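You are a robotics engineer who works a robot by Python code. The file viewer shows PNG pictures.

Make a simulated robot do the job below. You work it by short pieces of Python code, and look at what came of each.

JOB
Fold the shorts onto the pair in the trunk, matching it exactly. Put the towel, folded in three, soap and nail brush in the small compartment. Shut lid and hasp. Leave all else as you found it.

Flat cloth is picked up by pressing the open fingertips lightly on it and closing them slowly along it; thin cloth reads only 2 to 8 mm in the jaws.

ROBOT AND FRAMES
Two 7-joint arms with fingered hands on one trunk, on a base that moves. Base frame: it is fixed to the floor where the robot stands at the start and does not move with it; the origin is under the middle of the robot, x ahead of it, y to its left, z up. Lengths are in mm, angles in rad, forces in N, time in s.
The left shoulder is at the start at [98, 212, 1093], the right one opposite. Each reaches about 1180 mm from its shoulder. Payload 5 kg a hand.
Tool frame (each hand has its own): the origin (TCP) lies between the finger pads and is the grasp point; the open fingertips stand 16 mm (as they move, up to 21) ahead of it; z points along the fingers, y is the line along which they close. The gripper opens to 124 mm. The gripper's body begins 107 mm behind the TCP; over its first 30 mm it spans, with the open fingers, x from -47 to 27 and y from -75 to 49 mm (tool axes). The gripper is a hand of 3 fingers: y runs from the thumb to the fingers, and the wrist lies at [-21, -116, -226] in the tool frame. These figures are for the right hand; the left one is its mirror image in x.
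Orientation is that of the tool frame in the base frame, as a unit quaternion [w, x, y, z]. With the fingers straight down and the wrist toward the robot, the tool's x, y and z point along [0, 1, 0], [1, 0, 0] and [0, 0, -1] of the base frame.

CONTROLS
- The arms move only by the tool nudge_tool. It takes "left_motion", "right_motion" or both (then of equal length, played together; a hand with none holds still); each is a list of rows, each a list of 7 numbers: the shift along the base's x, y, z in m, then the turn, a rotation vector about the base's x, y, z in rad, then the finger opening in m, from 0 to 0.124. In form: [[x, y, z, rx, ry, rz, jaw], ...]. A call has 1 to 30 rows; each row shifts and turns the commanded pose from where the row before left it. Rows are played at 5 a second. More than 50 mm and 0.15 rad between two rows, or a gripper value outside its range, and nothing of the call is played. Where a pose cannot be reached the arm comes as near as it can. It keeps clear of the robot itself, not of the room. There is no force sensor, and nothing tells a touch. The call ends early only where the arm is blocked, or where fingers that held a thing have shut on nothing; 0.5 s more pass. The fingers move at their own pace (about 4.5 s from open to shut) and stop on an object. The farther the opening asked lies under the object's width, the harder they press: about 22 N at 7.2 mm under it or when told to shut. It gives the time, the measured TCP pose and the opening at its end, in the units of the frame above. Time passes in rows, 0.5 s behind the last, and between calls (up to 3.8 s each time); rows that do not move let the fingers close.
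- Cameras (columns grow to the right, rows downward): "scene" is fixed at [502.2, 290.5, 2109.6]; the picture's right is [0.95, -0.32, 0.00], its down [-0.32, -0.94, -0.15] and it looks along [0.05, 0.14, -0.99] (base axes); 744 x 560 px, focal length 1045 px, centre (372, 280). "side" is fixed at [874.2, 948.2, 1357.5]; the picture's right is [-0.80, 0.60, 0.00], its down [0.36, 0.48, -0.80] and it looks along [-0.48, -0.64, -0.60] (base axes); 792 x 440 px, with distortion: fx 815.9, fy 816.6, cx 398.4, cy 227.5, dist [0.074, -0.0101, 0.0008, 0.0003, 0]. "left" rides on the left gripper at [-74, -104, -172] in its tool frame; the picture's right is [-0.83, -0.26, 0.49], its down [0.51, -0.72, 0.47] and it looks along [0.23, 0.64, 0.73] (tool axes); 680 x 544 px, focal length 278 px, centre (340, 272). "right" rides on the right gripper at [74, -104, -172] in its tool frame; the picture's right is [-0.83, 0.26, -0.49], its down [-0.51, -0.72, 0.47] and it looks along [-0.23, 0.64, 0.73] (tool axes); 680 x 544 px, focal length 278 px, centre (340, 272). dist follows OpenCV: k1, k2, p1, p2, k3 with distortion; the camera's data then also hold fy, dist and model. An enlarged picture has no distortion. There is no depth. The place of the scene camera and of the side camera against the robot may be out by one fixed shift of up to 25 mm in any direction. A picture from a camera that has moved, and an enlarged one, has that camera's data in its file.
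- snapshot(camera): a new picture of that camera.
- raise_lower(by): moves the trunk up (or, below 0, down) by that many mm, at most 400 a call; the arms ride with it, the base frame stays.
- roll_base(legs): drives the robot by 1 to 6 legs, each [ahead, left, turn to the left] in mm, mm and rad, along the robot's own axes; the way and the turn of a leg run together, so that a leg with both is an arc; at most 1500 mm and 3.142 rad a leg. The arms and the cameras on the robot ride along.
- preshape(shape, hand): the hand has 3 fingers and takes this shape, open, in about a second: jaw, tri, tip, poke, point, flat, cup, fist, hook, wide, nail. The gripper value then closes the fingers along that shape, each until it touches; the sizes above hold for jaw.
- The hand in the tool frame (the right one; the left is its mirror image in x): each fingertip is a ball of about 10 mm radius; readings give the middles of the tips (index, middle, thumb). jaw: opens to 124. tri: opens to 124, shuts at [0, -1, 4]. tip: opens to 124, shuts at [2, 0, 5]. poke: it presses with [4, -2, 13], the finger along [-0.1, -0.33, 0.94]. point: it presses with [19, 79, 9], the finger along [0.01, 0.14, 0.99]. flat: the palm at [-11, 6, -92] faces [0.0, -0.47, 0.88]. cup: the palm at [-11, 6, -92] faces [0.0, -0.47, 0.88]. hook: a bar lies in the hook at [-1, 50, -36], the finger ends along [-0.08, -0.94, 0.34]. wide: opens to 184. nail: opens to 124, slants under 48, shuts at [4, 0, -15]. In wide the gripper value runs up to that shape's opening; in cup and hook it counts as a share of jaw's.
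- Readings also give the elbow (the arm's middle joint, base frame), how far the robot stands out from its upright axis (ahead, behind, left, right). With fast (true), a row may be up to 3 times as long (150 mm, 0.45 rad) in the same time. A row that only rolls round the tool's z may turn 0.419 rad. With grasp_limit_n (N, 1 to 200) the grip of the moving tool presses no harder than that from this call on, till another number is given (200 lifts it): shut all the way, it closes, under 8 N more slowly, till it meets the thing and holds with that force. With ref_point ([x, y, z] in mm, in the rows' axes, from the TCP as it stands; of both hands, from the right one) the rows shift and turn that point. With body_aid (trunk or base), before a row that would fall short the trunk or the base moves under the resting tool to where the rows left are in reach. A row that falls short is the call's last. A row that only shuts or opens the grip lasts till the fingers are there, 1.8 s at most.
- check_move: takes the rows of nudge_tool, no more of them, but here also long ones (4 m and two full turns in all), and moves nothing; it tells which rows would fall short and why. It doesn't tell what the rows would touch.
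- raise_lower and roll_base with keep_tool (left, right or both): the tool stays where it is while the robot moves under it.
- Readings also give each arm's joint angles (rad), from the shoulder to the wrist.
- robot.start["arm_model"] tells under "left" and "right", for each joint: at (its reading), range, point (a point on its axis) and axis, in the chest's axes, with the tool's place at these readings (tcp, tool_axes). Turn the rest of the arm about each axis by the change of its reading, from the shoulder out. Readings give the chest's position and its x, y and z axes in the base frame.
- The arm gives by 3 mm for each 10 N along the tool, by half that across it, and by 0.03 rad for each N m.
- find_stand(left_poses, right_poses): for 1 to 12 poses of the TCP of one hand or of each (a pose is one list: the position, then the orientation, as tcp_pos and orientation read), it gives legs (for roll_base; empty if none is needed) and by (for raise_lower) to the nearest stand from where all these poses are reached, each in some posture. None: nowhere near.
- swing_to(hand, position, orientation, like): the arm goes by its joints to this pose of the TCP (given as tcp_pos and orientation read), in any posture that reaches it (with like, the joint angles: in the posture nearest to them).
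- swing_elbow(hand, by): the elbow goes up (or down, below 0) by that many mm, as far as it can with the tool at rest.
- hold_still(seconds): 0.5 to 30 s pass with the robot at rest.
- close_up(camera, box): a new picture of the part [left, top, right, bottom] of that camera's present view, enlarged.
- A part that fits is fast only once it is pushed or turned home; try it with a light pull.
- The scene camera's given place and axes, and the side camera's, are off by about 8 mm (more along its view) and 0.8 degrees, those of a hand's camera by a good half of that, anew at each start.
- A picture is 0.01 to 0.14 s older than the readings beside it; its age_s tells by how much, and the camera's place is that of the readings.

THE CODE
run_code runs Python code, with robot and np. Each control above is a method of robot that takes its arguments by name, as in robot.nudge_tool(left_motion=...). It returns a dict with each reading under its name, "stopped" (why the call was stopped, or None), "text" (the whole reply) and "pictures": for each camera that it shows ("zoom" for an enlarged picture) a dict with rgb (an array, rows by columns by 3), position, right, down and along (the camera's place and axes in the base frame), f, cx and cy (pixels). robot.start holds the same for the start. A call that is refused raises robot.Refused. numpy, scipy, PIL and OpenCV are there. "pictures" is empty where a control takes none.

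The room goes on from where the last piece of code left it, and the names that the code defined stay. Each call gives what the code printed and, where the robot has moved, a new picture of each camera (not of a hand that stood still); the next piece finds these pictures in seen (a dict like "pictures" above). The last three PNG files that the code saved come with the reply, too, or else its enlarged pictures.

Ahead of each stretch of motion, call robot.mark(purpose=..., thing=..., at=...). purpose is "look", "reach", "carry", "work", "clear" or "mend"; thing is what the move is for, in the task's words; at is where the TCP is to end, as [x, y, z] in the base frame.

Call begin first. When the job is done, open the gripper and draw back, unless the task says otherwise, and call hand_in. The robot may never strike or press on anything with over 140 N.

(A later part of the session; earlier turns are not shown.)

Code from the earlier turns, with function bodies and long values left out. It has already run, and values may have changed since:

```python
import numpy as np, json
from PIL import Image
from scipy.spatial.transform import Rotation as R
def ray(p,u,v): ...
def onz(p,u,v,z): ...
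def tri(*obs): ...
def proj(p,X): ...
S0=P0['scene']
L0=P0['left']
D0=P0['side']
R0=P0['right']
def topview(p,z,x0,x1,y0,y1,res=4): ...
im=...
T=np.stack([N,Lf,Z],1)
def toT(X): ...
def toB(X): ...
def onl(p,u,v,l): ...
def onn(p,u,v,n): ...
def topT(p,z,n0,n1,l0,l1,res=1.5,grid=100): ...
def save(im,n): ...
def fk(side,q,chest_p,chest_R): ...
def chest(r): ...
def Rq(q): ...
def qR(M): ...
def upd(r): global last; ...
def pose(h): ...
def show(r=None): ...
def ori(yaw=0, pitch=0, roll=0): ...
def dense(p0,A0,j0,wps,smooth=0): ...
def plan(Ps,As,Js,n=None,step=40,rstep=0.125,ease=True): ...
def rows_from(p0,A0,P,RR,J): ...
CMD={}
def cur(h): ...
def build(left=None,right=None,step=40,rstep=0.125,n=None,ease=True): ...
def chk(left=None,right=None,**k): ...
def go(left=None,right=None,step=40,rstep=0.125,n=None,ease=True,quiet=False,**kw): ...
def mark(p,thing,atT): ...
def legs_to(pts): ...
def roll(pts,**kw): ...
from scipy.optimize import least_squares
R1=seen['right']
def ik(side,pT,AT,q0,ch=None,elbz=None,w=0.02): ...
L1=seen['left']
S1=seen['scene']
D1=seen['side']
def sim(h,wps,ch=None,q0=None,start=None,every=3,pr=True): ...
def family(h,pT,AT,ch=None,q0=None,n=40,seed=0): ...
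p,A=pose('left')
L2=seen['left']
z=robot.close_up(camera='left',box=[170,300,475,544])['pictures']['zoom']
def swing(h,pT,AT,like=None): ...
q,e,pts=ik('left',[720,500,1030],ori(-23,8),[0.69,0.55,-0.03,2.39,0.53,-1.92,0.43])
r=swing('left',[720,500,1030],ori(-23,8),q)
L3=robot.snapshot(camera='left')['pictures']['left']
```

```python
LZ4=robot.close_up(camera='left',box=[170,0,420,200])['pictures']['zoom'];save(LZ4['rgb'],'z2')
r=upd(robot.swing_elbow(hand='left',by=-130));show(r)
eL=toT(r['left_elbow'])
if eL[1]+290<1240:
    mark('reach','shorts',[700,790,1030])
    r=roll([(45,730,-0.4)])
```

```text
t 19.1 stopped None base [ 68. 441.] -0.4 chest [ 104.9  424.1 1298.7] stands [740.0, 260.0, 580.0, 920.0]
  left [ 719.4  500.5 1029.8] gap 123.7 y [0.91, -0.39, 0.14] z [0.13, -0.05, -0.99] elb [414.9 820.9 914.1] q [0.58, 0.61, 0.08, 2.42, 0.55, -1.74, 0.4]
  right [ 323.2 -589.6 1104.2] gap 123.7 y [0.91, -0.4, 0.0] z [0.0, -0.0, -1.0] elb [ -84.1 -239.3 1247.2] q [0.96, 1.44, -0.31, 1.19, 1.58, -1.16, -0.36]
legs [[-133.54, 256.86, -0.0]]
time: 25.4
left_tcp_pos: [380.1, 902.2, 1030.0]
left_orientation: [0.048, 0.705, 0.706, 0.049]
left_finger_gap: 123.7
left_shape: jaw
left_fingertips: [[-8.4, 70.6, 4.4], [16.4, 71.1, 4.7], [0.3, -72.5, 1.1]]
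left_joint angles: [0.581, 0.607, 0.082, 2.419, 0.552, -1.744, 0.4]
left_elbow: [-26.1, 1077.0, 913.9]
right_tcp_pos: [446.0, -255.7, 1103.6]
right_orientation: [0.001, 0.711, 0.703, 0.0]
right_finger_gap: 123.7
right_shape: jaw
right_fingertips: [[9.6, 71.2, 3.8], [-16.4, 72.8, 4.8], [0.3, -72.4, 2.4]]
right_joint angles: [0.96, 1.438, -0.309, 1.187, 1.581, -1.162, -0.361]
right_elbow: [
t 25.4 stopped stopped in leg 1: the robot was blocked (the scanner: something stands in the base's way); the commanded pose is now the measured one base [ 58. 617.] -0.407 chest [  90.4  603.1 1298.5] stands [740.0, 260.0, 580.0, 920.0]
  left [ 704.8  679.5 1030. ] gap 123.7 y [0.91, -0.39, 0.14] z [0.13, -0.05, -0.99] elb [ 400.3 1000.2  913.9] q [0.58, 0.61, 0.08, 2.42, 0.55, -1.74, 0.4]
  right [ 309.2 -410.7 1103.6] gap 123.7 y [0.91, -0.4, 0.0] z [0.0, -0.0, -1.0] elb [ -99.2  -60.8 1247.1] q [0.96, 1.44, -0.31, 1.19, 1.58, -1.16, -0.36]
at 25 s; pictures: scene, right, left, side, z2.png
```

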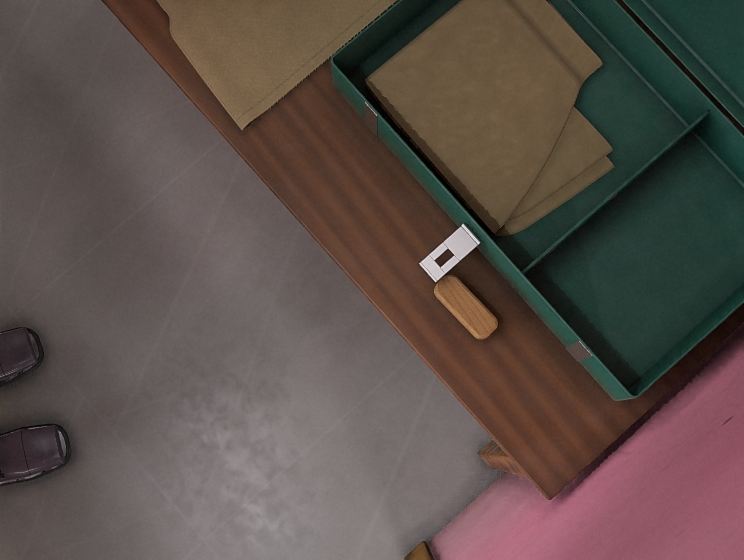

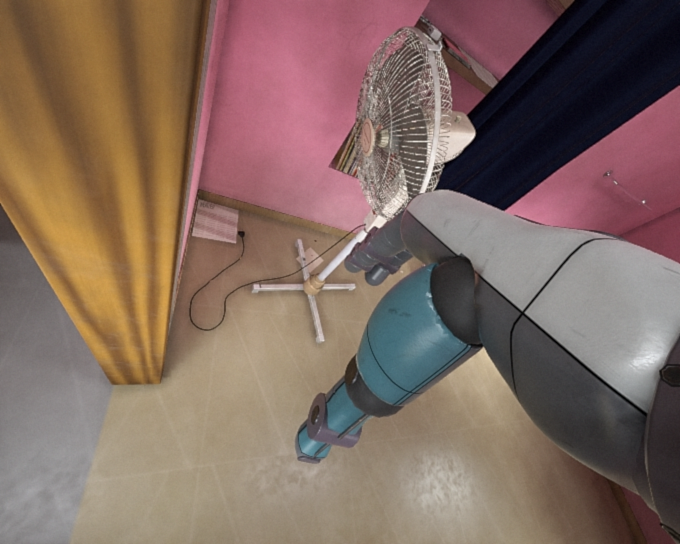

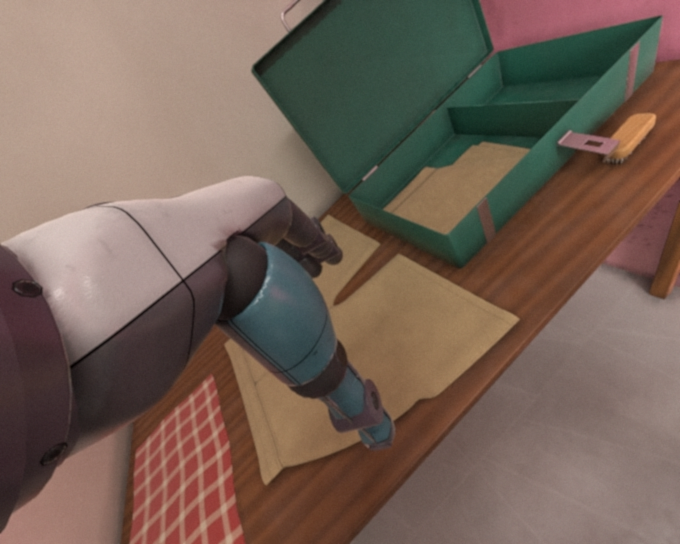

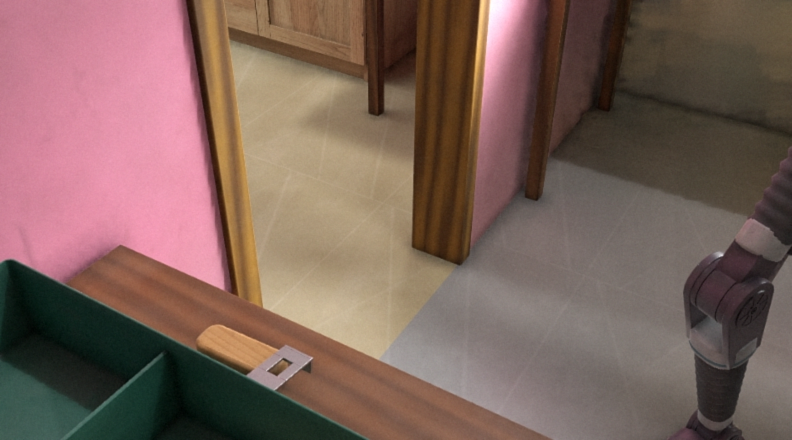

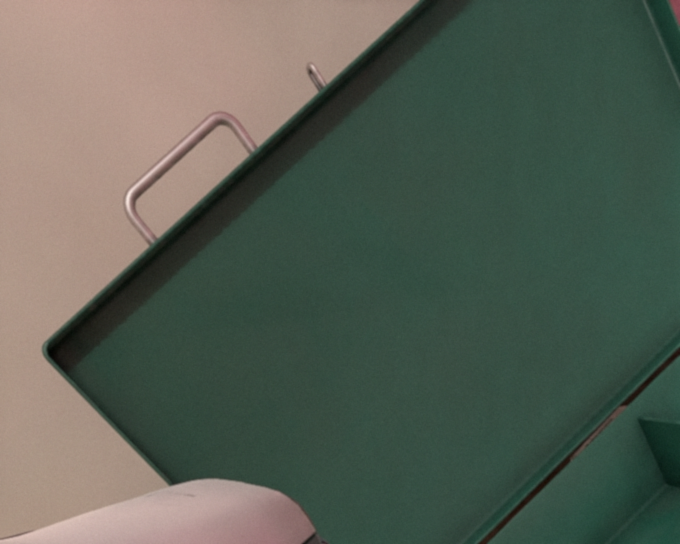

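```python
L4=seen['left']
print(r['text'][-400:])
wps=[([300,-200,1060],ori(-23)),([320,-10,1030],ori(-5)),([430,150,1020],ori(30)),([540,270,1020],ori(60))]
o=sim('right',wps,every=2)
```

```text
1247.1]
trunk travel left (down, up): [-481.0, 83.0]
robot x, y, heading: [-189.5, 589.6, -0.002]
stands out: [740.0, 260.0, 580.0, 920.0]
chest position: [-154.5, 589.9, 1298.5]
chest axes: [[0.9256, 0.0006, -0.3785], [-0.0006, 1.0, 0.0], [0.3785, 0.0002, 0.9256]]
stopped in leg 1: the robot was blocked (the scanner: something stands in the base's way); the commanded pose is now the measured one
r 0 [ 308.4 -391.8 1099.7] [0.87, 1.52, -0.34, 1.27, 1.67, -1.07, -0.32] err 0.0 elb [-120.5  -56.  1274.4] wr [ 193.8 -364.3 1325.1]
r 2 [ 305.1 -316.3 1084.1] [0.85, 1.76, -0.62, 1.54, 1.86, -0.79, -0.19] err 0.0 elb [-166.3  -32.8 1365.9] wr [ 190.4 -289.6 1309.5]
r 4 [ 301.8 -240.8 1068.4] [0.84, 1.89, -0.73, 1.78, 1.82, -0.62, -0.02] err 0.0 elb [-187.   -11.1 1416.3] wr [ 187.  -214.8 1294. ]
r 6 [ 303.7 -165.2 1054.5] [0.83, 1.96, -0.78, 1.96, 1.73, -0.52, 0.1] err 0.0 elb [-195.4    3.4 1445.2] wr [ 187.5 -146.2 1280. ]
r 8 [ 311.6  -89.3 1042.5] [0.83, 1.98, -0.79, 2.11, 1.66, -0.48, 0.14] err 0.0 elb [-197.2    8.  1454.2] wr [ 194.1  -85.  1268.1]
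r 10 [ 319.6  -13.5 1030.6] [0.81, 1.98, -0.77, 2.25, 1.53, -0.46, 0.22] err 0.0 elb [-193.9    5.3 1452. ] wr [ 202.4  -23.9 1256.1]
r 12 [ 361.4   50.2 1026.2] [0.79, 1.81, -0.64, 2.28, 1.56, -0.61, 0.06] err 0.0 elb [-169.7  -26.7 1388.7] wr [ 249.9   12.7 1251.8]
r 14 [ 404.8  113.4 1022.3] [0.84, 1.54, -0.54, 2.28, 1.54, -0.88, -0.08] err 0.0 elb [-124.2  -54.8 1272.7] wr [ 305.5   50.3 1247.8]
r 16 [ 451.3  173.3 1020. ] [1.0, 1.25, -0.6, 2.24, 1.52, -1.12, -0.22] err 0.0 elb [ -41.2  -58.6 1170.2] wr [ 370.    88.3 1245.6]
r 18 [ 502.   228.5 1020. ] [1.14, 1.02, -0.69, 2.15, 1.54, -1.29, -0.37] err 0.0 elb [  55.9  -43.8 1114.2] wr [ 443.3  126.6 1245.6]
r 20 [ 540.  270. 1020.] [1.23, 0.87, -0.76, 2.06, 1.56, -1.38, -0.48] err 0.0 elb [ 127.   -23.3 1092.3] wr [ 500.6  159.1 1245.6]
at 25 s; pictures: none, as the robot has not moved
```

```python
mark('reach','shorts',wps[-1][0])
r=go(right=wps)
R2=seen['right'] if False else r['pictures']['right']
im=Image.fromarray(R2['rgb']);im.resize((1360,1088),Image.LANCZOS).save('z1.png')
save(topT(R2,0,-800,1200,-200,1800,res=3,grid=200),'top')
```

```text
t 30.1 stopped None base [ 58. 617.] -0.407 chest [  89.4  602.6 1298.3] stands [660.0, 260.0, 580.0, 640.0]
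  left [ 704.2  679.3 1030.4] gap 123.7 y [0.91, -0.39, 0.14] z [0.13, -0.05, -0.99] elb [ 400.3 1000.2  913.9] q [0.58, 0.61, 0.08, 2.42, 0.55, -1.74, 0.4]
  right [ 539.1  270.5 1019.9] gap 123.8 y [0.5, 0.87, 0.0] z [0.0, -0.0, -1.0] elb [ 130.9  -12.5 1071.9] q [1.18, 0.83, -0.68, 2.06, 1.53, -1.43, -0.48]
Traceback (most recent call last):
  File "code19", line 4, in <module>
    R2=seen['right'] if False else r['pictures']['right']
                                   ~~~~~~~~~~~~~^^^^^^^^^
KeyError: 'right'
at 30 s; pictures: scene, right, side
```

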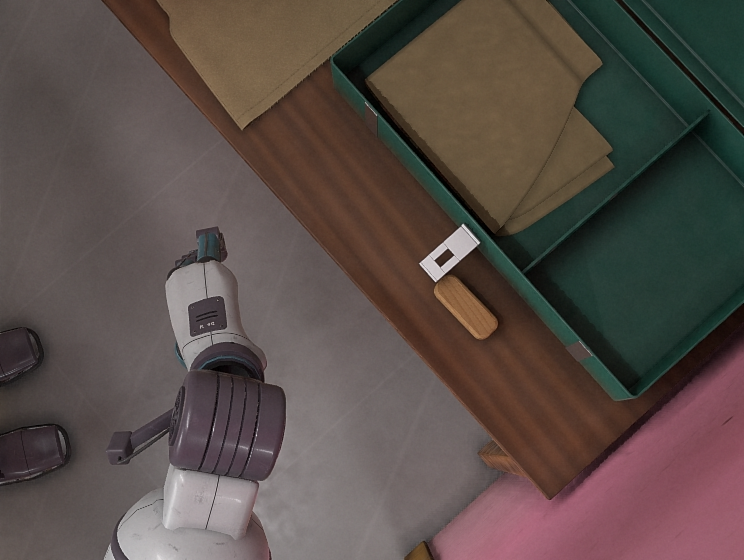

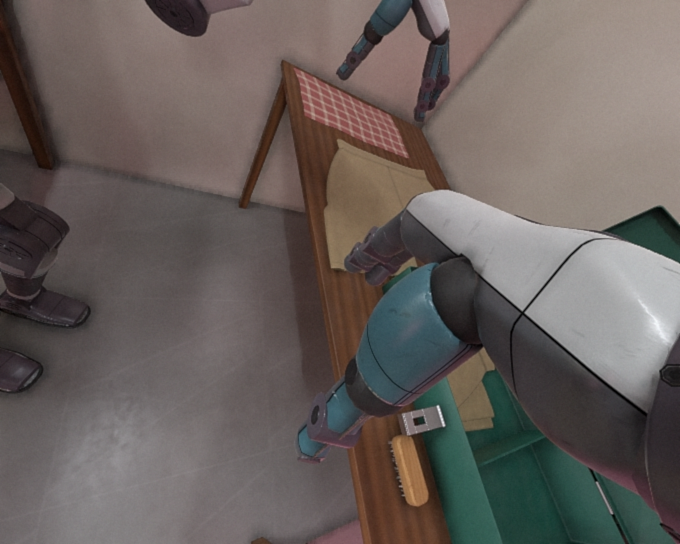

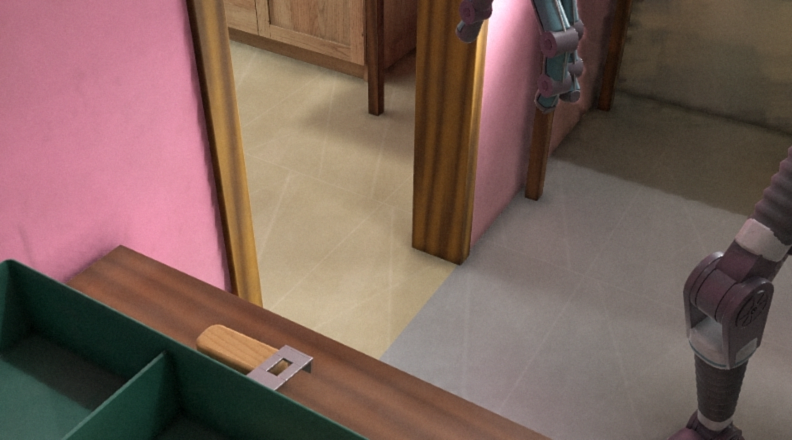

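```python
R2=seen['right']
for uv in [(50,168),(244,208),(0,150),(150,182),(300,211)]: print(uv,toT(onz(R2,*uv,0)))
for uv in [(282,61),(420,124)]: print(uv,toT(onz(R2,*uv,738)))
z=robot.close_up(camera='right',box=[0,0,300,240])['pictures']['zoom'];save(z['rgb'],'z2')
RZ1=robot.close_up(camera='right',box=[260,40,460,200])['pictures']['zoom'];save(RZ1['rgb'],'z3')
RZ2=robot.close_up(camera='right',box=[350,380,520,516])['pictures']['zoom'];save(RZ2['rgb'],'z1')
for uv in [(535,199),(604,110),(551,160),(620,92),(790,130)]: print('side floor',uv,toT(onz(D1,*uv,0)))
```

```text
(50, 168) [ -11.  1285.7    0. ]
(244, 208) [ 741.5 1277.4    0. ]
(0, 150) [-154.4 1325.     0. ]
(150, 182) [ 316.7 1322.1    0. ]
(300, 211) [1077.1 1341.6    0. ]
(282, 61) [ 692.4 1303.4  738. ]
(420, 124) [1393.2 1363.3  738. ]
side floor (535, 199) [-690.1  -97.9    0. ]
side floor (604, 110) [-1292.    -98.6     0. ]
side floor (551, 160) [-909.2 -135.9    0. ]
side floor (620, 92) [-1442.9   -92.7     0. ]
side floor (790, 130) [-1453.2   457.2     0. ]
at 30 s; pictures: z2.png, z3.png, z1.png
```

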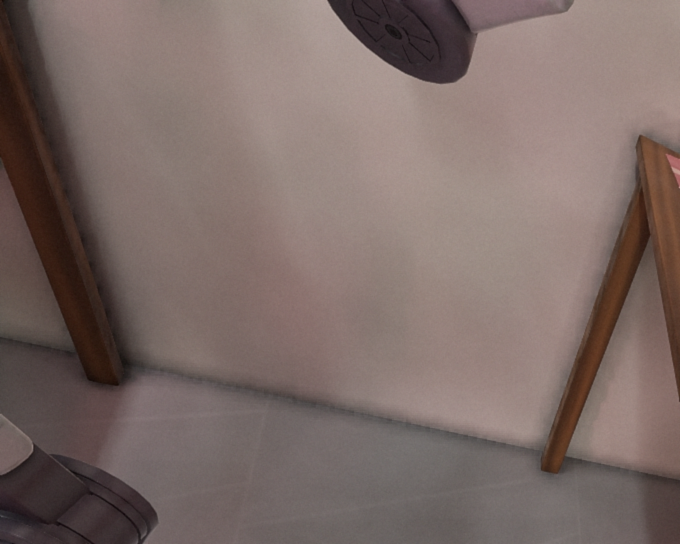

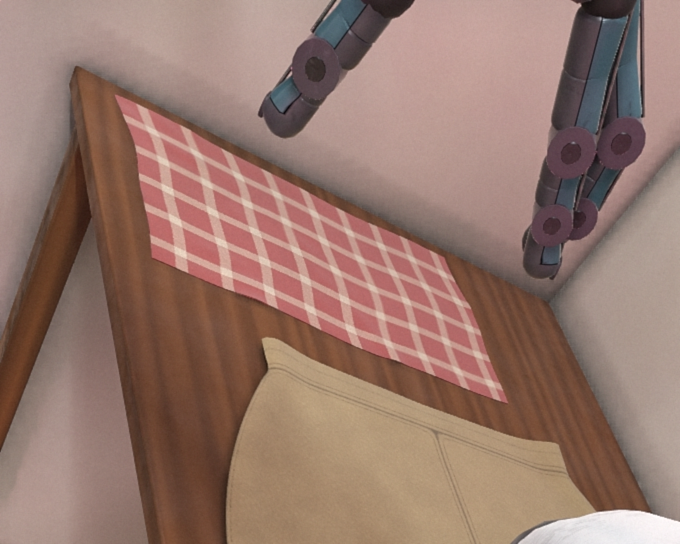

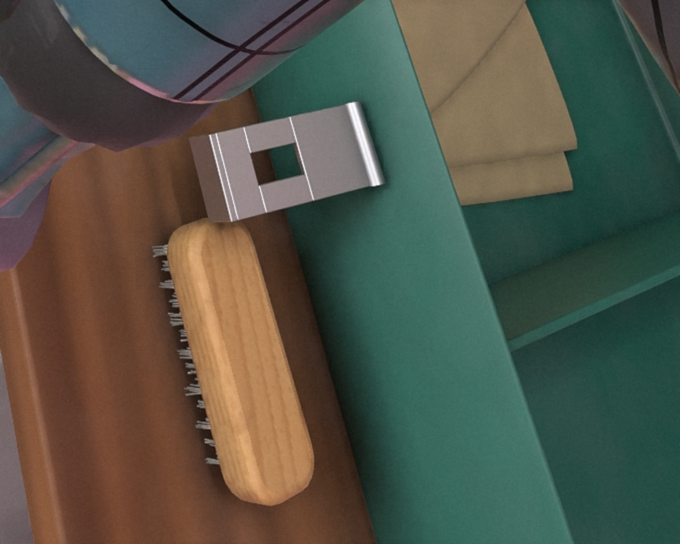

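```python
mark('reach','shorts',[940,1000,1030])
r=roll([(370,690,0)])
```

```text
legs [[292.77, 135.95, 0.41]]
t 32.8 stopped None base [369. 689.] -0.011 chest [ 409.6  687.1 1298.3] stands [660.0, 260.0, 580.0, 640.0]
  left [ 947.3  994.  1029.1] gap 123.7 y [0.99, -0.01, 0.14] z [0.14, 0.0, -0.99] elb [ 542.8 1171.9  914.1] q [0.58, 0.61, 0.08, 2.42, 0.55, -1.74, 0.4]
  right [ 952.2  553.  1019.5] gap 123.8 y [0.13, 0.99, 0.0] z [0.0, 0.0, -1.0] elb [ 682.   134.4 1071. ] q [1.18, 0.83, -0.68, 2.06, 1.53, -1.43, -0.48]
at 33 s; pictures: scene, right, left, side
```

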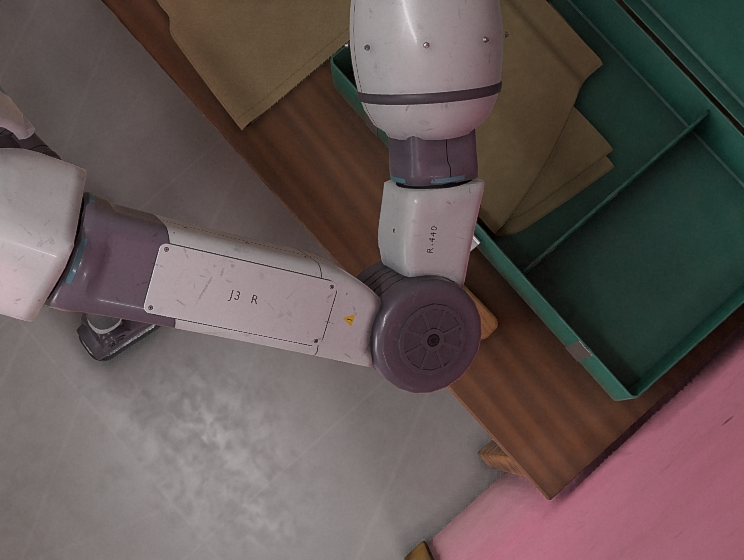

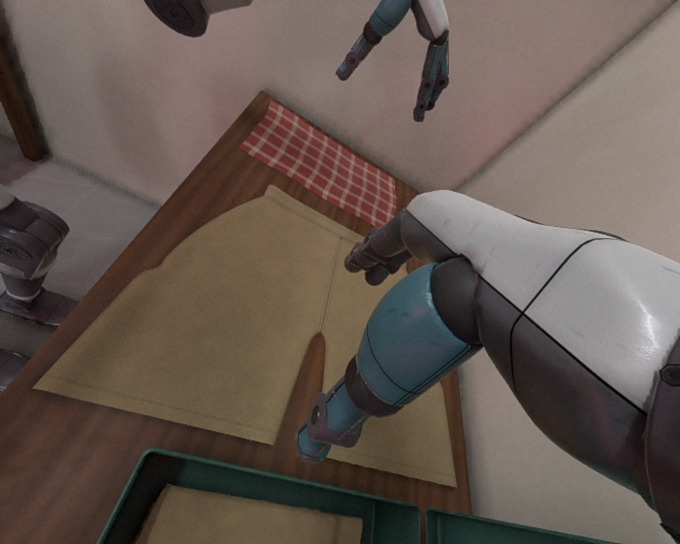

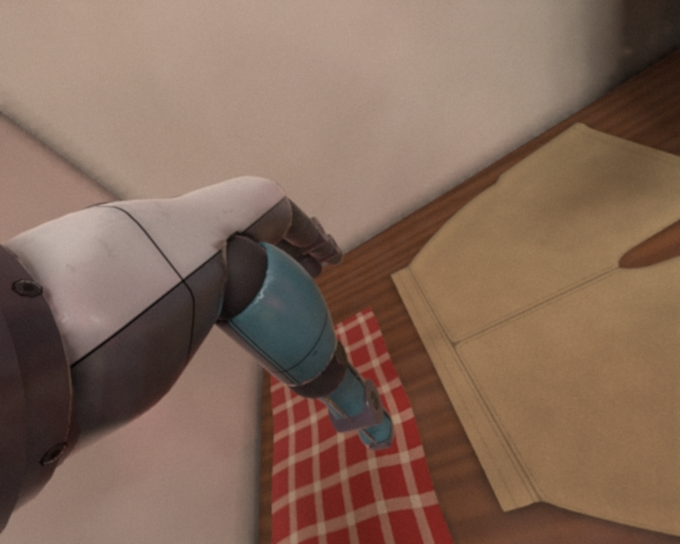

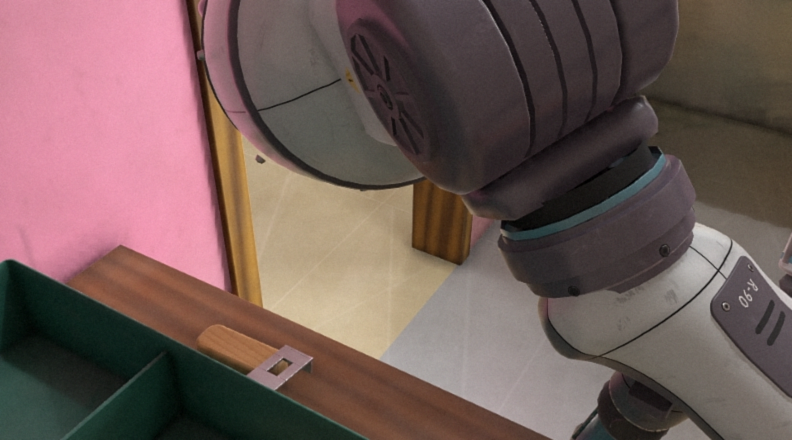

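```python
R3=seen['right'];L5=seen['left']
PIC=dict(S0=S0,S1=S1,D0=D0,L0=L0,L1=L1,L2=L2,L3=L3,L4=L4,L5=L5,R2=R2,R3=R3,R0=R0,R1=R1)
OBS={
'hemNo':dict(S1=(243,129),L1=(663,176),L2=(622,261),L3=(445,418),L4=(519,319),R2=(331,269),R3=(33,387)),
'hemNi':dict(L1=(464,142),L2=(477,210),L3=(347,315),L4=(399,254),R3=(274,445)),
'hemFi':dict(L1=(433,137),L2=(452,200),L4=(381,243)),
'hemFo':dict(L1=(353,121),L2=(382,175),L4=(329,215),R3=(456,487),L5=(581,123)),
'crotch':dict(L1=(384,209),L2=(415,261),L4=(335,303),R3=(320,332),L5=(620,266)),
'waistN':dict(L4=(266,484),R2=(338,139.5),R3=(270,184),L5=(505,511)),
'waistF':dict(L3=(176,395),L4=(224,343),R2=(424,170),L5=(391,274)),
'twNR':dict(L1=(347,513),L2=(401,496),R2=(304.5,116),R3=(238,146)),
'twFR':dict(L3=(162,431),L4=(213,375),R2=(409,158),L5=(372,310)),
'twNL':dict(R2=(294,68),R3=(271,100)),
'twFL':dict(L2=(225,405),R2=(391,115),R3=(394,176)),
'trFLtop':dict(S1=(331,57),L1=(566,80),L2=(554,187),L3=(379,319),L4=(447,236),R3=(147,450)),
'trFLbot':dict(L1=(560,140),L2=(552,219),L3=(396,342),L4=(461,267)),
'trFRtop':dict(S0=(636,398),L0=(572,18.5),L3=(608,82),L4=(662,16),D0=(8,260)),
'trBLtop':dict(L1=(393,79),L2=(421,154),L4=(349,197),R3=(419,505)),
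'haspTL':dict(S0=(419.5,263.5),L0=(492,207),D0=(313,359),R2=(402.5,413.5)),
'haspTR':dict(S0=(436,281.5),L0=(505.5,190),D0=(287,345),R2=(407.5,435)),
'haspRL':dict(S0=(464,224),L0=(446,184),L3=(499,217),L4=(558,143),R2=(439.5,405.5)),
'haspRR':dict(S0=(480,242),L0=(460,169),L3=(512,203),L4=(571,131),R2=(446,426)),
'divF':dict(S0=(524,271),L0=(470,128),D0=(163,353),R2=(478,466.5),L3=(523,169),L4=(577,101)),
'divB':dict(S0=(708,112),L0=(355,111.5),L2=(513,60),L3=(406,155),L4=(448,107)),
'tabFR':dict(S0=(550,499),D0=(121,245)),
'lidTL':dict(L0=(63,75),L2=(344,16),L3=(187,128),L4=(252,69)),
'mWaistR':dict(S0=(602,64),L0=(333,182.5),L2=(489.5,124),L3=(386,214),L4=(425,167)),
'mHem1':dict(S0=(613,149),L0=(381,160),L2=(540,101),L3=(432,195),L4=(473,145),R2=(494,417)),
'mHem2':dict(S0=(614,166),L0=(392,156),L2=(548.5,97.5),L3=(439,192),L4=(483,141.5),R2=(493,427)),
}
def cam_kind(k): return k[0]
def corr(p,x):
    C=np.stack([p['right'],p['down'],p['along']],1).astype(float)
    C2=C@R.from_rotvec(x[3:6]).as_matrix()
    q=dict(p);q['position']=np.array(p['position'])+C@x[:3];q['right'],q['down'],q['along']=C2.T
    return q
def BA(OBS,PIC,pr=True):
    names=list(OBS);kinds='LRSD';pk=[k for k in PIC if k[0] in 'LR']
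    X0=np.array([tri(*[(PIC[k],*uv) for k,uv in OBS[n].items()])[0] for n in names])
    def unpack(x): return {k:x[6*i:6*i+6] for i,k in enumerate(kinds)},{k:x[24+6*i:30+6*i] for i,k in enumerate(pk)},x[24+6*len(pk):].reshape(-1,3)
    def f(x):
        c,e,X=unpack(x);res=[]
        PC={k:corr(p,c[k[0]]+(e[k] if k in e else 0)) for k,p in PIC.items()}
        for n,Xi in zip(names,X):
            for k,uv in OBS[n].items(): res+=list((proj(PC[k],Xi)-uv)/(1.0 if k[0] in 'LR' else 1.5))
        for k in kinds:
            sp,sr=(3,0.006) if k in 'LR' else (12,0.012)
            res+=list(c[k][:3]/sp)+list(c[k][3:]/sr)
        for k in pk: res+=list(e[k][:3]/1.5)+list(e[k][3:]/0.003)
        return np.array(res)
    x0=np.concatenate([np.zeros(24+6*len(pk)),X0.ravel()])
    sc=np.concatenate([np.tile([1,1,1,.002,.002,.002],4+len(pk)),np.ones(X0.size)])
    o=least_squares(f,x0,loss='soft_l1',x_scale=sc);c,e,X=unpack(o.x)
    PC={k:corr(p,c[k[0]]+(e[k] if k in e else 0)) for k,p in PIC.items()}
    if pr:
        for k in kinds: print(k,c[k][:3],np.round(np.degrees(c[k][3:]),2).tolist())
        for n,Xi in zip(names,X): print(n,toT(Xi),{k:round(float(np.linalg.norm(proj(PC[k],Xi)-uv)),1) for k,uv in OBS[n].items()})
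    return c,PC,{n:toT(Xi) for n,Xi in zip(names,X)}
CAL,PC,PT=BA(OBS,PIC)
def fix(p,kind): return corr(p,CAL[kind])
save(np.vstack([topT(PC['R3'],742,650,1420,250,1400,res=1.1),topT(PC['L5'],742,650,1420,250,1400,res=1.1)]),'top')
```

```text
L [-2.5 -0.5 -1.1] [0.22, -0.31, -0.67]
R [-3.   0.7 -0. ] [0.17, 0.09, 0.55]
S [ 2.1 -3.6  3.1] [0.18, -0.1, -0.11]
D [-2.5 16.3 -6. ] [-0.19, -0.23, -0.55]
hemNo [722.1 496.5 746.1] {'S1': 1.3, 'L1': 0.6, 'L2': 0.1, 'L3': 0.6, 'L4': 0.0, 'R2': 1.3, 'R3': 0.6}
hemNi [1002.5  493.6  740.9] {'L1': 0.9, 'L2': 0.1, 'L3': 0.8, 'L4': 0.2, 'R3': 0.8}
hemFi [1080.8  488.3  735.1] {'L1': 0.1, 'L2': 0.4, 'L4': 0.2}
hemFo [1347.8  491.1  745.9] {'L1': 1.3, 'L2': 0.4, 'L4': 0.4, 'R3': 0.4, 'L5': 0.9}
crotch [1041.2  680.8  739.4] {'L1': 0.3, 'L2': 0.8, 'L4': 2.0, 'R3': 1.7, 'L5': 0.8}
waistN [843.4 975.  747. ] {'L4': 0.2, 'R2': 0.3, 'R3': 0.4, 'L5': 0.2}
waistF [1230.5  970.5  759.4] {'L3': 0.5, 'L4': 0.1, 'R2': 1.3, 'L5': 0.1}
twNR [ 744.8 1048.8  738.4] {'L1': 0.2, 'L2': 0.6, 'R2': 0.5, 'R3': 0.7}
twFR [1185.  1040.1  742.8] {'L3': 0.2, 'L4': 0.2, 'R2': 0.7, 'L5': 0.2}
twNL [ 742.7 1313.3  739.4] {'R2': 0.2, 'R3': 0.2}
twFL [1182.7 1302.7  750. ] {'L2': 0.1, 'R2': 0.9, 'R3': 0.4}
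trFLtop [856.  461.1 837.6] {'S1': 2.5, 'L1': 0.9, 'L2': 1.2, 'L3': 1.2, 'L4': 0.8, 'R3': 0.5}
trFLbot [854.6 462.4 748.7] {'L1': 2.0, 'L2': 0.6, 'L3': 3.8, 'L4': 0.5}
trFRtop [ 849.2 -104.5  835.9] {'S0': 0.1, 'L0': 0.3, 'L3': 0.8, 'L4': 0.8, 'D0': 0.2}
trBLtop [1180.   457.   836.6] {'L1': 0.4, 'L2': 0.9, 'L4': 0.5, 'R3': 0.1}
haspTL [771.4 195.9 789.4] {'S0': 0.6, 'L0': 1.0, 'D0': 1.1, 'R2': 0.9}
haspTR [771.2 165.5 790.4] {'S0': 0.6, 'L0': 0.8, 'D0': 0.1, 'R2': 0.8}
haspRL [843.7 195.  807.3] {'S0': 0.5, 'L0': 0.9, 'L3': 0.6, 'L4': 0.1, 'R2': 0.6}
haspRR [842.2 163.7 808.2] {'S0': 1.1, 'L0': 0.5, 'L3': 0.3, 'L4': 0.7, 'R2': 0.4}
divF [862.  103.6 825.9] {'S0': 5.7, 'L0': 2.6, 'D0': 1.9, 'R2': 2.7, 'L3': 0.5, 'L4': 2.9}
divB [1172.4   93.9  819.6] {'S0': 0.3, 'L0': 1.0, 'L2': 0.9, 'L3': 0.7, 'L4': 0.9}
tabFR [ 698.1 -138.1  737. ] {'S0': 0.0, 'D0': 0.0}
lidTL [1256.9  453.  1162.8] {'L0': 0.4, 'L2': 1.9, 'L3': 0.6, 'L4': 0.7}
mWaistR [1145.7  239.7  750.8] {'S0': 1.1, 'L0': 0.4, 'L2': 0.4, 'L3': 1.3, 'L4': 1.8}
mHem1 [1073.5  142.6  747.1] {'S0': 1.1, 'L0': 0.6, 'L2': 0.5, 'L3': 1.7, 'L4': 0.7, 'R2': 0.5}
mHem2 [1060.7  125.   743.9] {'S0': 0.5, 'L0': 0.9, 'L2': 0.5, 'L3': 0.8, 'L4': 0.6, 'R2': 0.5}
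at 33 s; pictures: top.png
```

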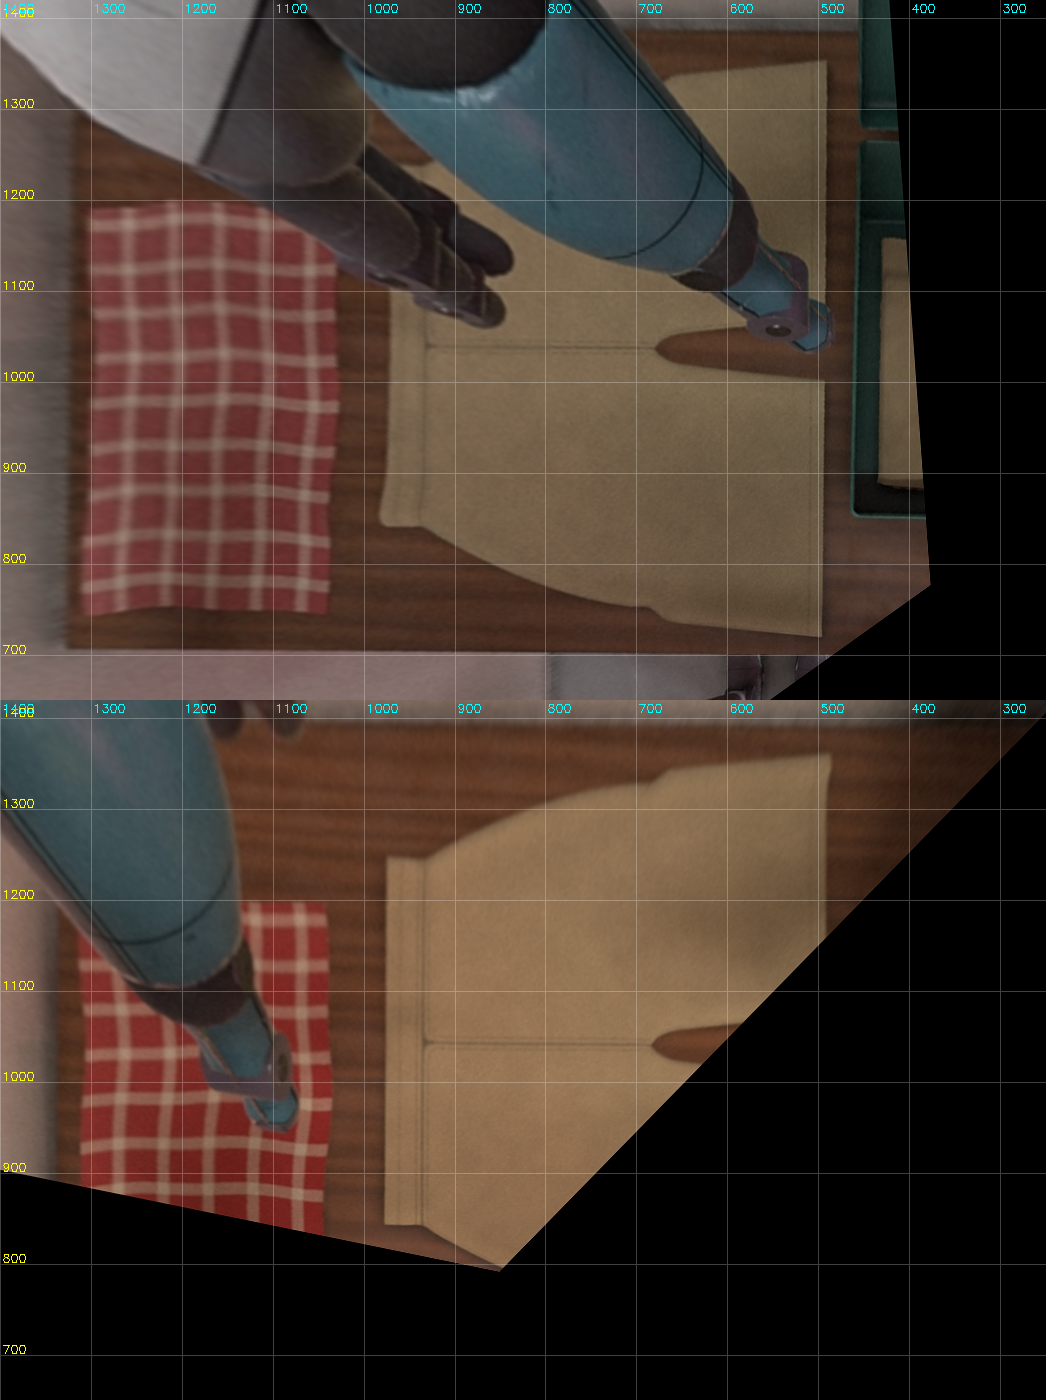

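```python
oL=sim('left',[([870,945,800],ori(-5))],every=9)
oR=sim('right',[([790,540,900],ori(30)),([752,535,800],ori(15))],every=9)
def arc(n0,n1,l0,l1,z0,z1,H,y0,y1,p0,p1,k=12):
    out=[]
    for i in range(1,k+1):
        t=i/k;a=np.pi*t
        u=0.5*(1-np.cos(a))*0.6+0.4*t
        out.append(([n0+(n1-n0)*u,l0+(l1-l0)*u,z0+(z1-z0)*u+H*np.sin(a)],ori(y0+(y1-y0)*t,p0+(p1-p0)*t)))
    return out
_=sim('left',arc(870,1210,945,945,757,765,125,-5,5,0,0),q0=oL[-1][0],start=(np.array([870,945,757.]),ori(-5)))
_=sim('right',arc(752,1325,535,535,757,765,210,15,-20,0,5),q0=oR[-1][0],start=(np.array([752,535,757.]),ori(15)))
```

```text
l 0 [ 941.8  990.5 1012.7] [0.54, 0.6, 0.08, 2.42, 0.54, -1.72, 0.39] err 0.0 elb [ 528.7 1170.2  907.6] wr [ 798.9 1013.5 1221.9]
l 7 [870. 945. 800.] [0.15, 0.51, -0.05, 2.34, 0.33, -1.37, 0.32] err 0.0 elb [ 369.7 1132.   875.9] wr [ 756.6  976.3 1025.5]
r 0 [ 942.1  552.2 1012.1] [1.15, 0.85, -0.68, 2.1, 1.49, -1.4, -0.42] err 0.0 elb [ 670.3  126.7 1069.2] wr [ 941.4  434.2 1237.4]
r 7 [801.2 540.9 908.3] [0.36, -0.27, 0.18, 2.51, 0.24, -2.01, -0.7] err 20.0 elb [446.9 596.1 826.9] wr [ 739.9  454.6 1127.8]
r 8 [784.3 539.3 885. ] [0.29, -0.4, 0.23, 2.51, 0.12, -1.91, -0.8] err 29.0 elb [416.7 654.6 845.9] wr [ 723.9  460.5 1099.5]
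r 9 [771.4 537.6 851. ] [0.15, -0.4, 0.2, 2.51, 0.12, -1.74, -0.75] err 25.2 elb [357.1 656.1 851.8] wr [ 698.1  468.8 1063.9]
r 10 [758.5 535.9 817. ] [0.02, -0.4, 0.17, 2.51, 0.1, -1.56, -0.69] err 16.1 elb [299.2 657.8 865.6] wr [ 668.5  478.6 1032.5]
r 11 [752. 535. 800.] [-0.05, -0.4, 0.15, 2.51, 0.09, -1.48, -0.65] err 9.5 elb [272.6 658.6 874.8] wr [ 653.3  483.6 1019.1]
l 0 [877.7 945.  774. ] [0.15, 0.5, -0.07, 2.28, 0.3, -1.32, 0.31] err 0.0 elb [ 366.8 1124.7  872.2] wr [764.1 975.5 999.5]
l 3 [950.2 945.  857.3] [0.41, 0.49, -0.09, 2.25, 0.35, -1.54, 0.34] err 0.0 elb [ 478.  1120.1  867.7] wr [ 835.3  970.5 1082.8]
l 6 [1056.7  945.   884.5] [0.66, 0.44, -0.15, 2.03, 0.33, -1.58, 0.33] err 0.0 elb [ 584.4 1096.   881.4] wr [ 940.8  965.6 1110. ]
l 9 [1157.7  945.   841.3] [0.81, 0.37, -0.21, 1.73, 0.27, -1.43, 0.31] err 0.0 elb [ 645.8 1063.4  895. ] wr [1041.1  960.5 1066.8]
l 12 [1210.  945.  765.] [0.85, 0.32, -0.25, 1.47, 0.21, -1.24, 0.31] err 0.0 elb [ 667.3 1036.9  897.1] wr [1092.8  956.2  990.5]
r 0 [760.3 535.  775.1] [-0.07, -0.4, 0.15, 2.48, 0.1, -1.41, -0.65] err 0.0 elb [263.2 658.7 878.4] wr [ 652.7  486.1 1000.4]
r 1 [776.8 535.  811.3] [0.01, -0.4, 0.13, 2.51, 0.03, -1.5, -0.59] err 3.5 elb [295.7 659.  867.2] wr [ 669.6  489.4 1033.8]
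r 2 [799.7 535.  843.8] [0.11, -0.4, 0.12, 2.51, -0.03, -1.59, -0.54] err 10.1 elb [342.3 658.9 855.5] wr [ 696.8  492.7 1063. ]
r 3 [825.1 535.  874.1] [0.22, -0.4, 0.1, 2.51, -0.1, -1.68, -0.5] err 9.4 elb [388.7 658.9 849.1] wr [ 720.1  496.5 1094.3]
r 6 [921.1 535.  943.6] [0.52, -0.4, 0.1, 2.41, -0.26, -1.81, -0.41] err 0.0 elb [519.7 657.5 857. ] wr [ 800.   507.3 1165.6]
r 9 [1036.6  535.   970.8] [0.75, -0.39, 0.13, 2.16, -0.34, -1.75, -0.3] err 0.0 elb [616.4 649.7 886.4] wr [ 910.4  519.  1191.1]
r 12 [1152.8  535.   947.9] [0.89, -0.36, 0.17, 1.85, -0.39, -1.56, -0.16] err 0.0 elb [674.5 635.5 913. ] wr [1022.8  531.5 1166.5]
r 15 [1250.7  535.   881.2] [0.99, -0.32, 0.21, 1.5, -0.44, -1.31, 0.02] err 0.0 elb [713.  615.9 932.9] wr [1117.9  544.6 1098.1]
r 18 [1316.7  535.   783.1] [1.06, -0.27, 0.24, 1.13, -0.54, -1.04, 0.26] err 0.0 elb [743.4 592.3 950.5] wr [1182.6  558.7  998. ]
r 19 [1325.  535.  765.] [1.08, -0.26, 0.24, 1.06, -0.57, -1.0, 0.31] err 0.0 elb [749.3 587.6 954.6] wr [1190.9  561.2  979.6]
at 33 s; pictures: none, as the robot has not moved
```

```python
mark('reach','shorts',pose('right')[0]+[0,0,70])
r=upd(robot.raise_lower(by=70));CMD.clear();show(r)
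oL=sim('left',[([870,945,800],ori(-5))],every=9)
oR=sim('right',[([815,540,900],ori(30)),([752,535,800],ori(15))],every=3)
_=sim('left',arc(870,1210,945,945,757,765,125,-5,5,0,0),q0=oL[-1][0],start=(np.array([870,945,757.]),ori(-5)),every=4)
_=sim('right',arc(752,1325,535,535,757,765,210,15,-20,0,5),q0=oR[-1][0],start=(np.array([752,535,757.]),ori(15)),every=4)
```

```text
t 34.2 stopped None base [369. 689.] -0.011 chest [ 365.4  687.3 1371. ] stands [660.0, 260.0, 610.0, 620.0]
  left [ 946.1  993.5 1097.7] gap 123.7 y [0.99, -0.01, 0.14] z [0.14, -0.0, -0.99] elb [ 517.6 1202.2 1020. ] q [0.43, 0.7, -0.03, 2.32, 0.57, -1.64, 0.48]
  right [ 950.5  552.8 1087.6] gap 123.8 y [0.13, 0.99, 0.0] z [-0.01, 0.0, -1.0] elb [ 659.8  155.7 1140.9] q [0.99, 0.77, -0.69, 1.94, 1.52, -1.46, -0.55]
l 0 [ 941.3  990.5 1079.1] [0.39, 0.69, -0.03, 2.32, 0.55, -1.61, 0.47] err 0.0 elb [ 504.1 1201.  1013.7] wr [ 797.7 1013.8 1287.7]
l 8 [870. 945. 800.] [0.0, 0.58, -0.19, 2.13, 0.29, -1.18, 0.4] err 0.0 elb [ 356.2 1155.7  963.5] wr [ 756.6  976.3 1025.5]
r 0 [ 941.9  551.9 1075.7] [0.95, 0.79, -0.68, 1.98, 1.48, -1.42, -0.49] err 0.0 elb [ 646.8  148.5 1135.8] wr [ 942.8  433.9 1301. ]
r 3 [ 890.1  547.1 1004. ] [0.72, 0.89, -0.66, 2.18, 1.16, -1.24, -0.11] err 0.0 elb [ 568.2  116.4 1108.8] wr [ 849.9  436.4 1229.5]
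r 6 [838.3 542.2 932.3] [0.45, 0.9, -0.63, 2.32, 0.73, -1.19, 0.3] err 0.0 elb [ 491.5  111.8 1074. ] wr [ 762.1  452.6 1157.8]
r 9 [782.  537.4 847.6] [0.16, 0.84, -0.62, 2.36, 0.3, -1.18, 0.59] err 0.0 elb [ 404.   132.  1033.2] wr [ 682.8  474.1 1073.1]
r 11 [752. 535. 800.] [0.02, 0.79, -0.62, 2.33, 0.11, -1.15, 0.71] err 0.0 elb [ 356.3  149.1 1016.9] wr [ 645.7  484.5 1025.5]
l 0 [877.7 945.  774. ] [0.01, 0.56, -0.21, 2.07, 0.27, -1.13, 0.39] err 0.0 elb [ 357.6 1146.8  957.9] wr [764.  975.5 999.5]
l 4 [983.5 945.  873.9] [0.31, 0.53, -0.23, 2.01, 0.34, -1.37, 0.4] err 0.0 elb [ 480.9 1131.2  958.4] wr [ 868.3  968.9 1099.4]
l 8 [1127.4  945.   862.9] [0.59, 0.41, -0.3, 1.62, 0.3, -1.29, 0.35] err 0.0 elb [ 598.7 1079.7  976.7] wr [1011.   962.2 1088.4]
l 12 [1210.  945.  765.] [0.72, 0.3, -0.34, 1.19, 0.23, -1.03, 0.33] err 0.0 elb [ 655.7 1028.1  991.5] wr [1092.8  956.2  990.5]
r 0 [760.3 535.  775.1] [0.02, 0.77, -0.63, 2.27, 0.08, -1.11, 0.71] err 0.0 elb [ 354.3  158.6 1008.4] wr [ 652.6  486.2 1000.3]
r 4 [853.9 535.  901.6] [0.29, 0.68, -0.55, 2.33, 0.24, -1.44, 0.72] err 0.0 elb [453.2 187.  990.7] wr [ 736.7  500.  1124.6]
r 8 [997.1 535.  965.8] [0.59, 0.54, -0.54, 2.09, 0.29, -1.57, 0.69] err 0.0 elb [578.2 245.  994.8] wr [ 872.4  515.1 1186.6]
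r 12 [1152.8  535.   947.9] [0.79, 0.38, -0.57, 1.66, 0.21, -1.43, 0.68] err 0.0 elb [ 668.   311.  1018.4] wr [1022.7  531.5 1166.4]
r 16 [1276.6  535.   851.4] [0.94, 0.21, -0.61, 1.11, 0.08, -1.13, 0.76] err 0.0 elb [ 730.1  390.3 1047.5] wr [1143.3  549.2 1067.5]
r 19 [1325.  535.  765.] [1.06, 0.07, -0.63, 0.6, -0.03, -0.84, 0.88] err 0.0 elb [ 773.3  461.1 1088.9] wr [1190.9  561.2  979.5]
at 34 s; pictures: scene, right, left, side
```

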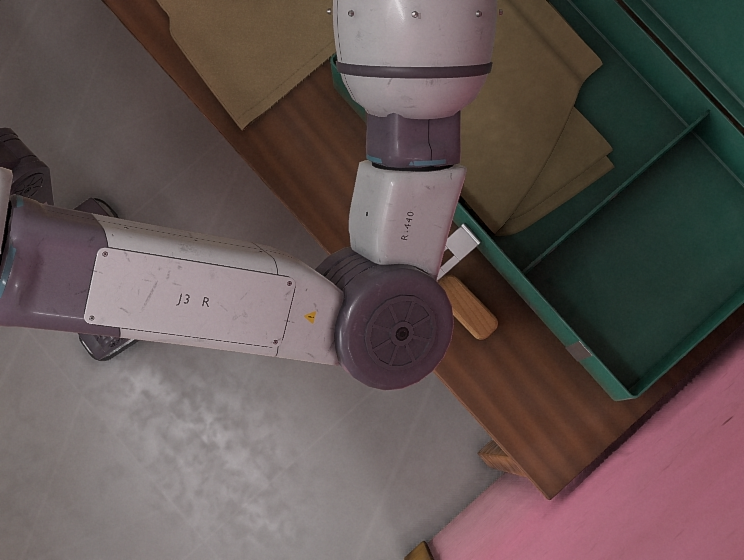

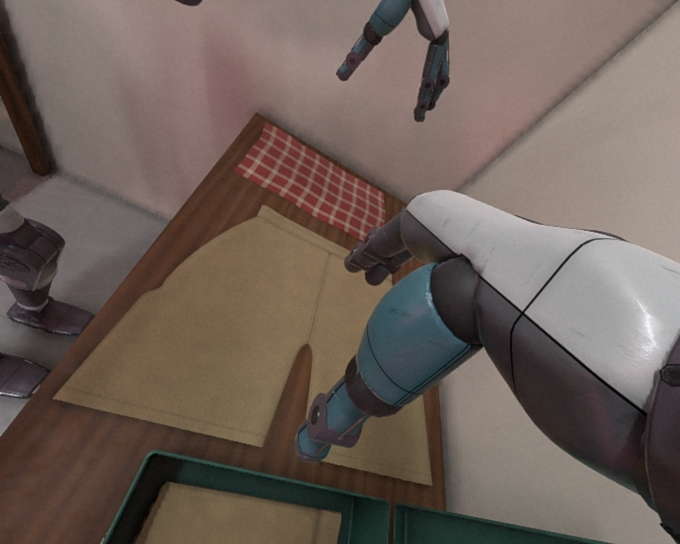

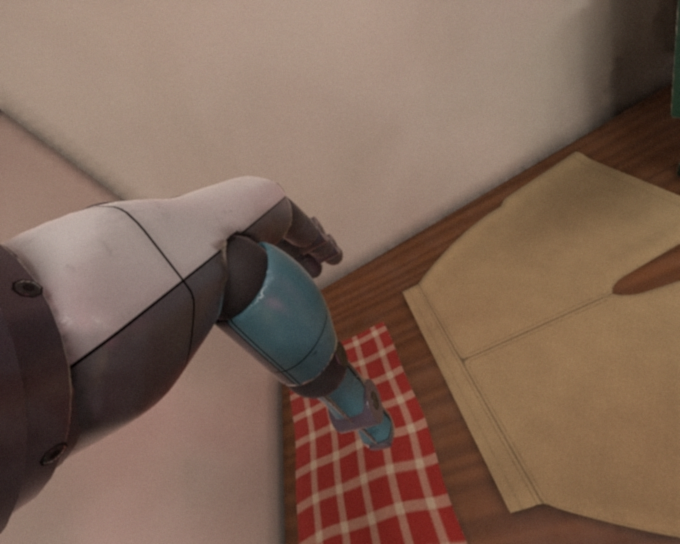

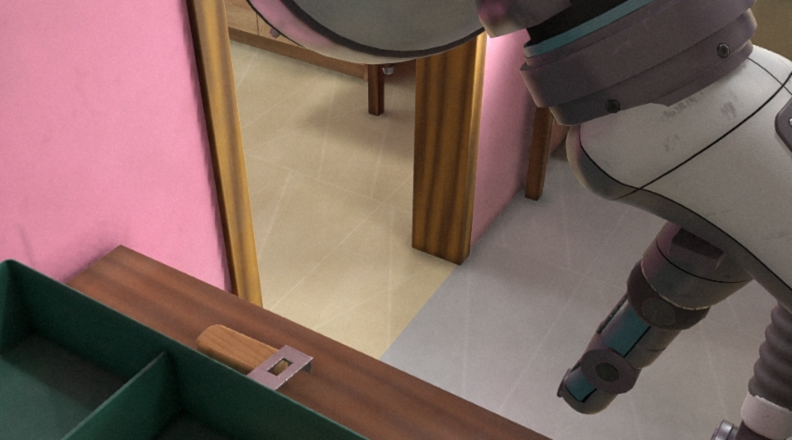

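```python
R4=seen['right'];L6=seen['left']
mark('reach','shorts',[760,535,790])
r=go(left=[([885,955,930],ori(-3),70),([875,948,790],ori(-5),52)],right=[([815,540,900],ori(30),66),([760,535,790],ori(15),52)])
print(r['left_fingertips'],r['right_fingertips'])
```

```text
t 37.3 stopped None base [369. 689.] -0.011 chest [ 365.4  686.9 1371.2] stands [590.0, 260.0, 560.0, 630.0]
  left [874.9 947.2 792.2] gap 51.8 y [1.0, -0.09, -0.01] z [-0.01, 0.0, -1.0] elb [ 360.7 1156.5  964. ] q [0.01, 0.58, -0.21, 2.1, 0.3, -1.17, 0.4]
  right [761.1 535.2 791.8] gap 52.3 y [0.97, 0.26, 0.0] z [0.0, -0.01, -1.0] elb [ 370.8  144.7 1020. ] q [0.07, 0.81, -0.67, 2.3, 0.1, -1.14, 0.74]
[[-7.6, 35.0, 4.9], [16.0, 35.0, 4.3], [0.6, -38.4, 3.5]] [[7.7, 35.2, 5.1], [-15.5, 35.4, 5.2], [0.1, -38.3, 4.1]]
at 37 s; pictures: scene, right, left, side
```

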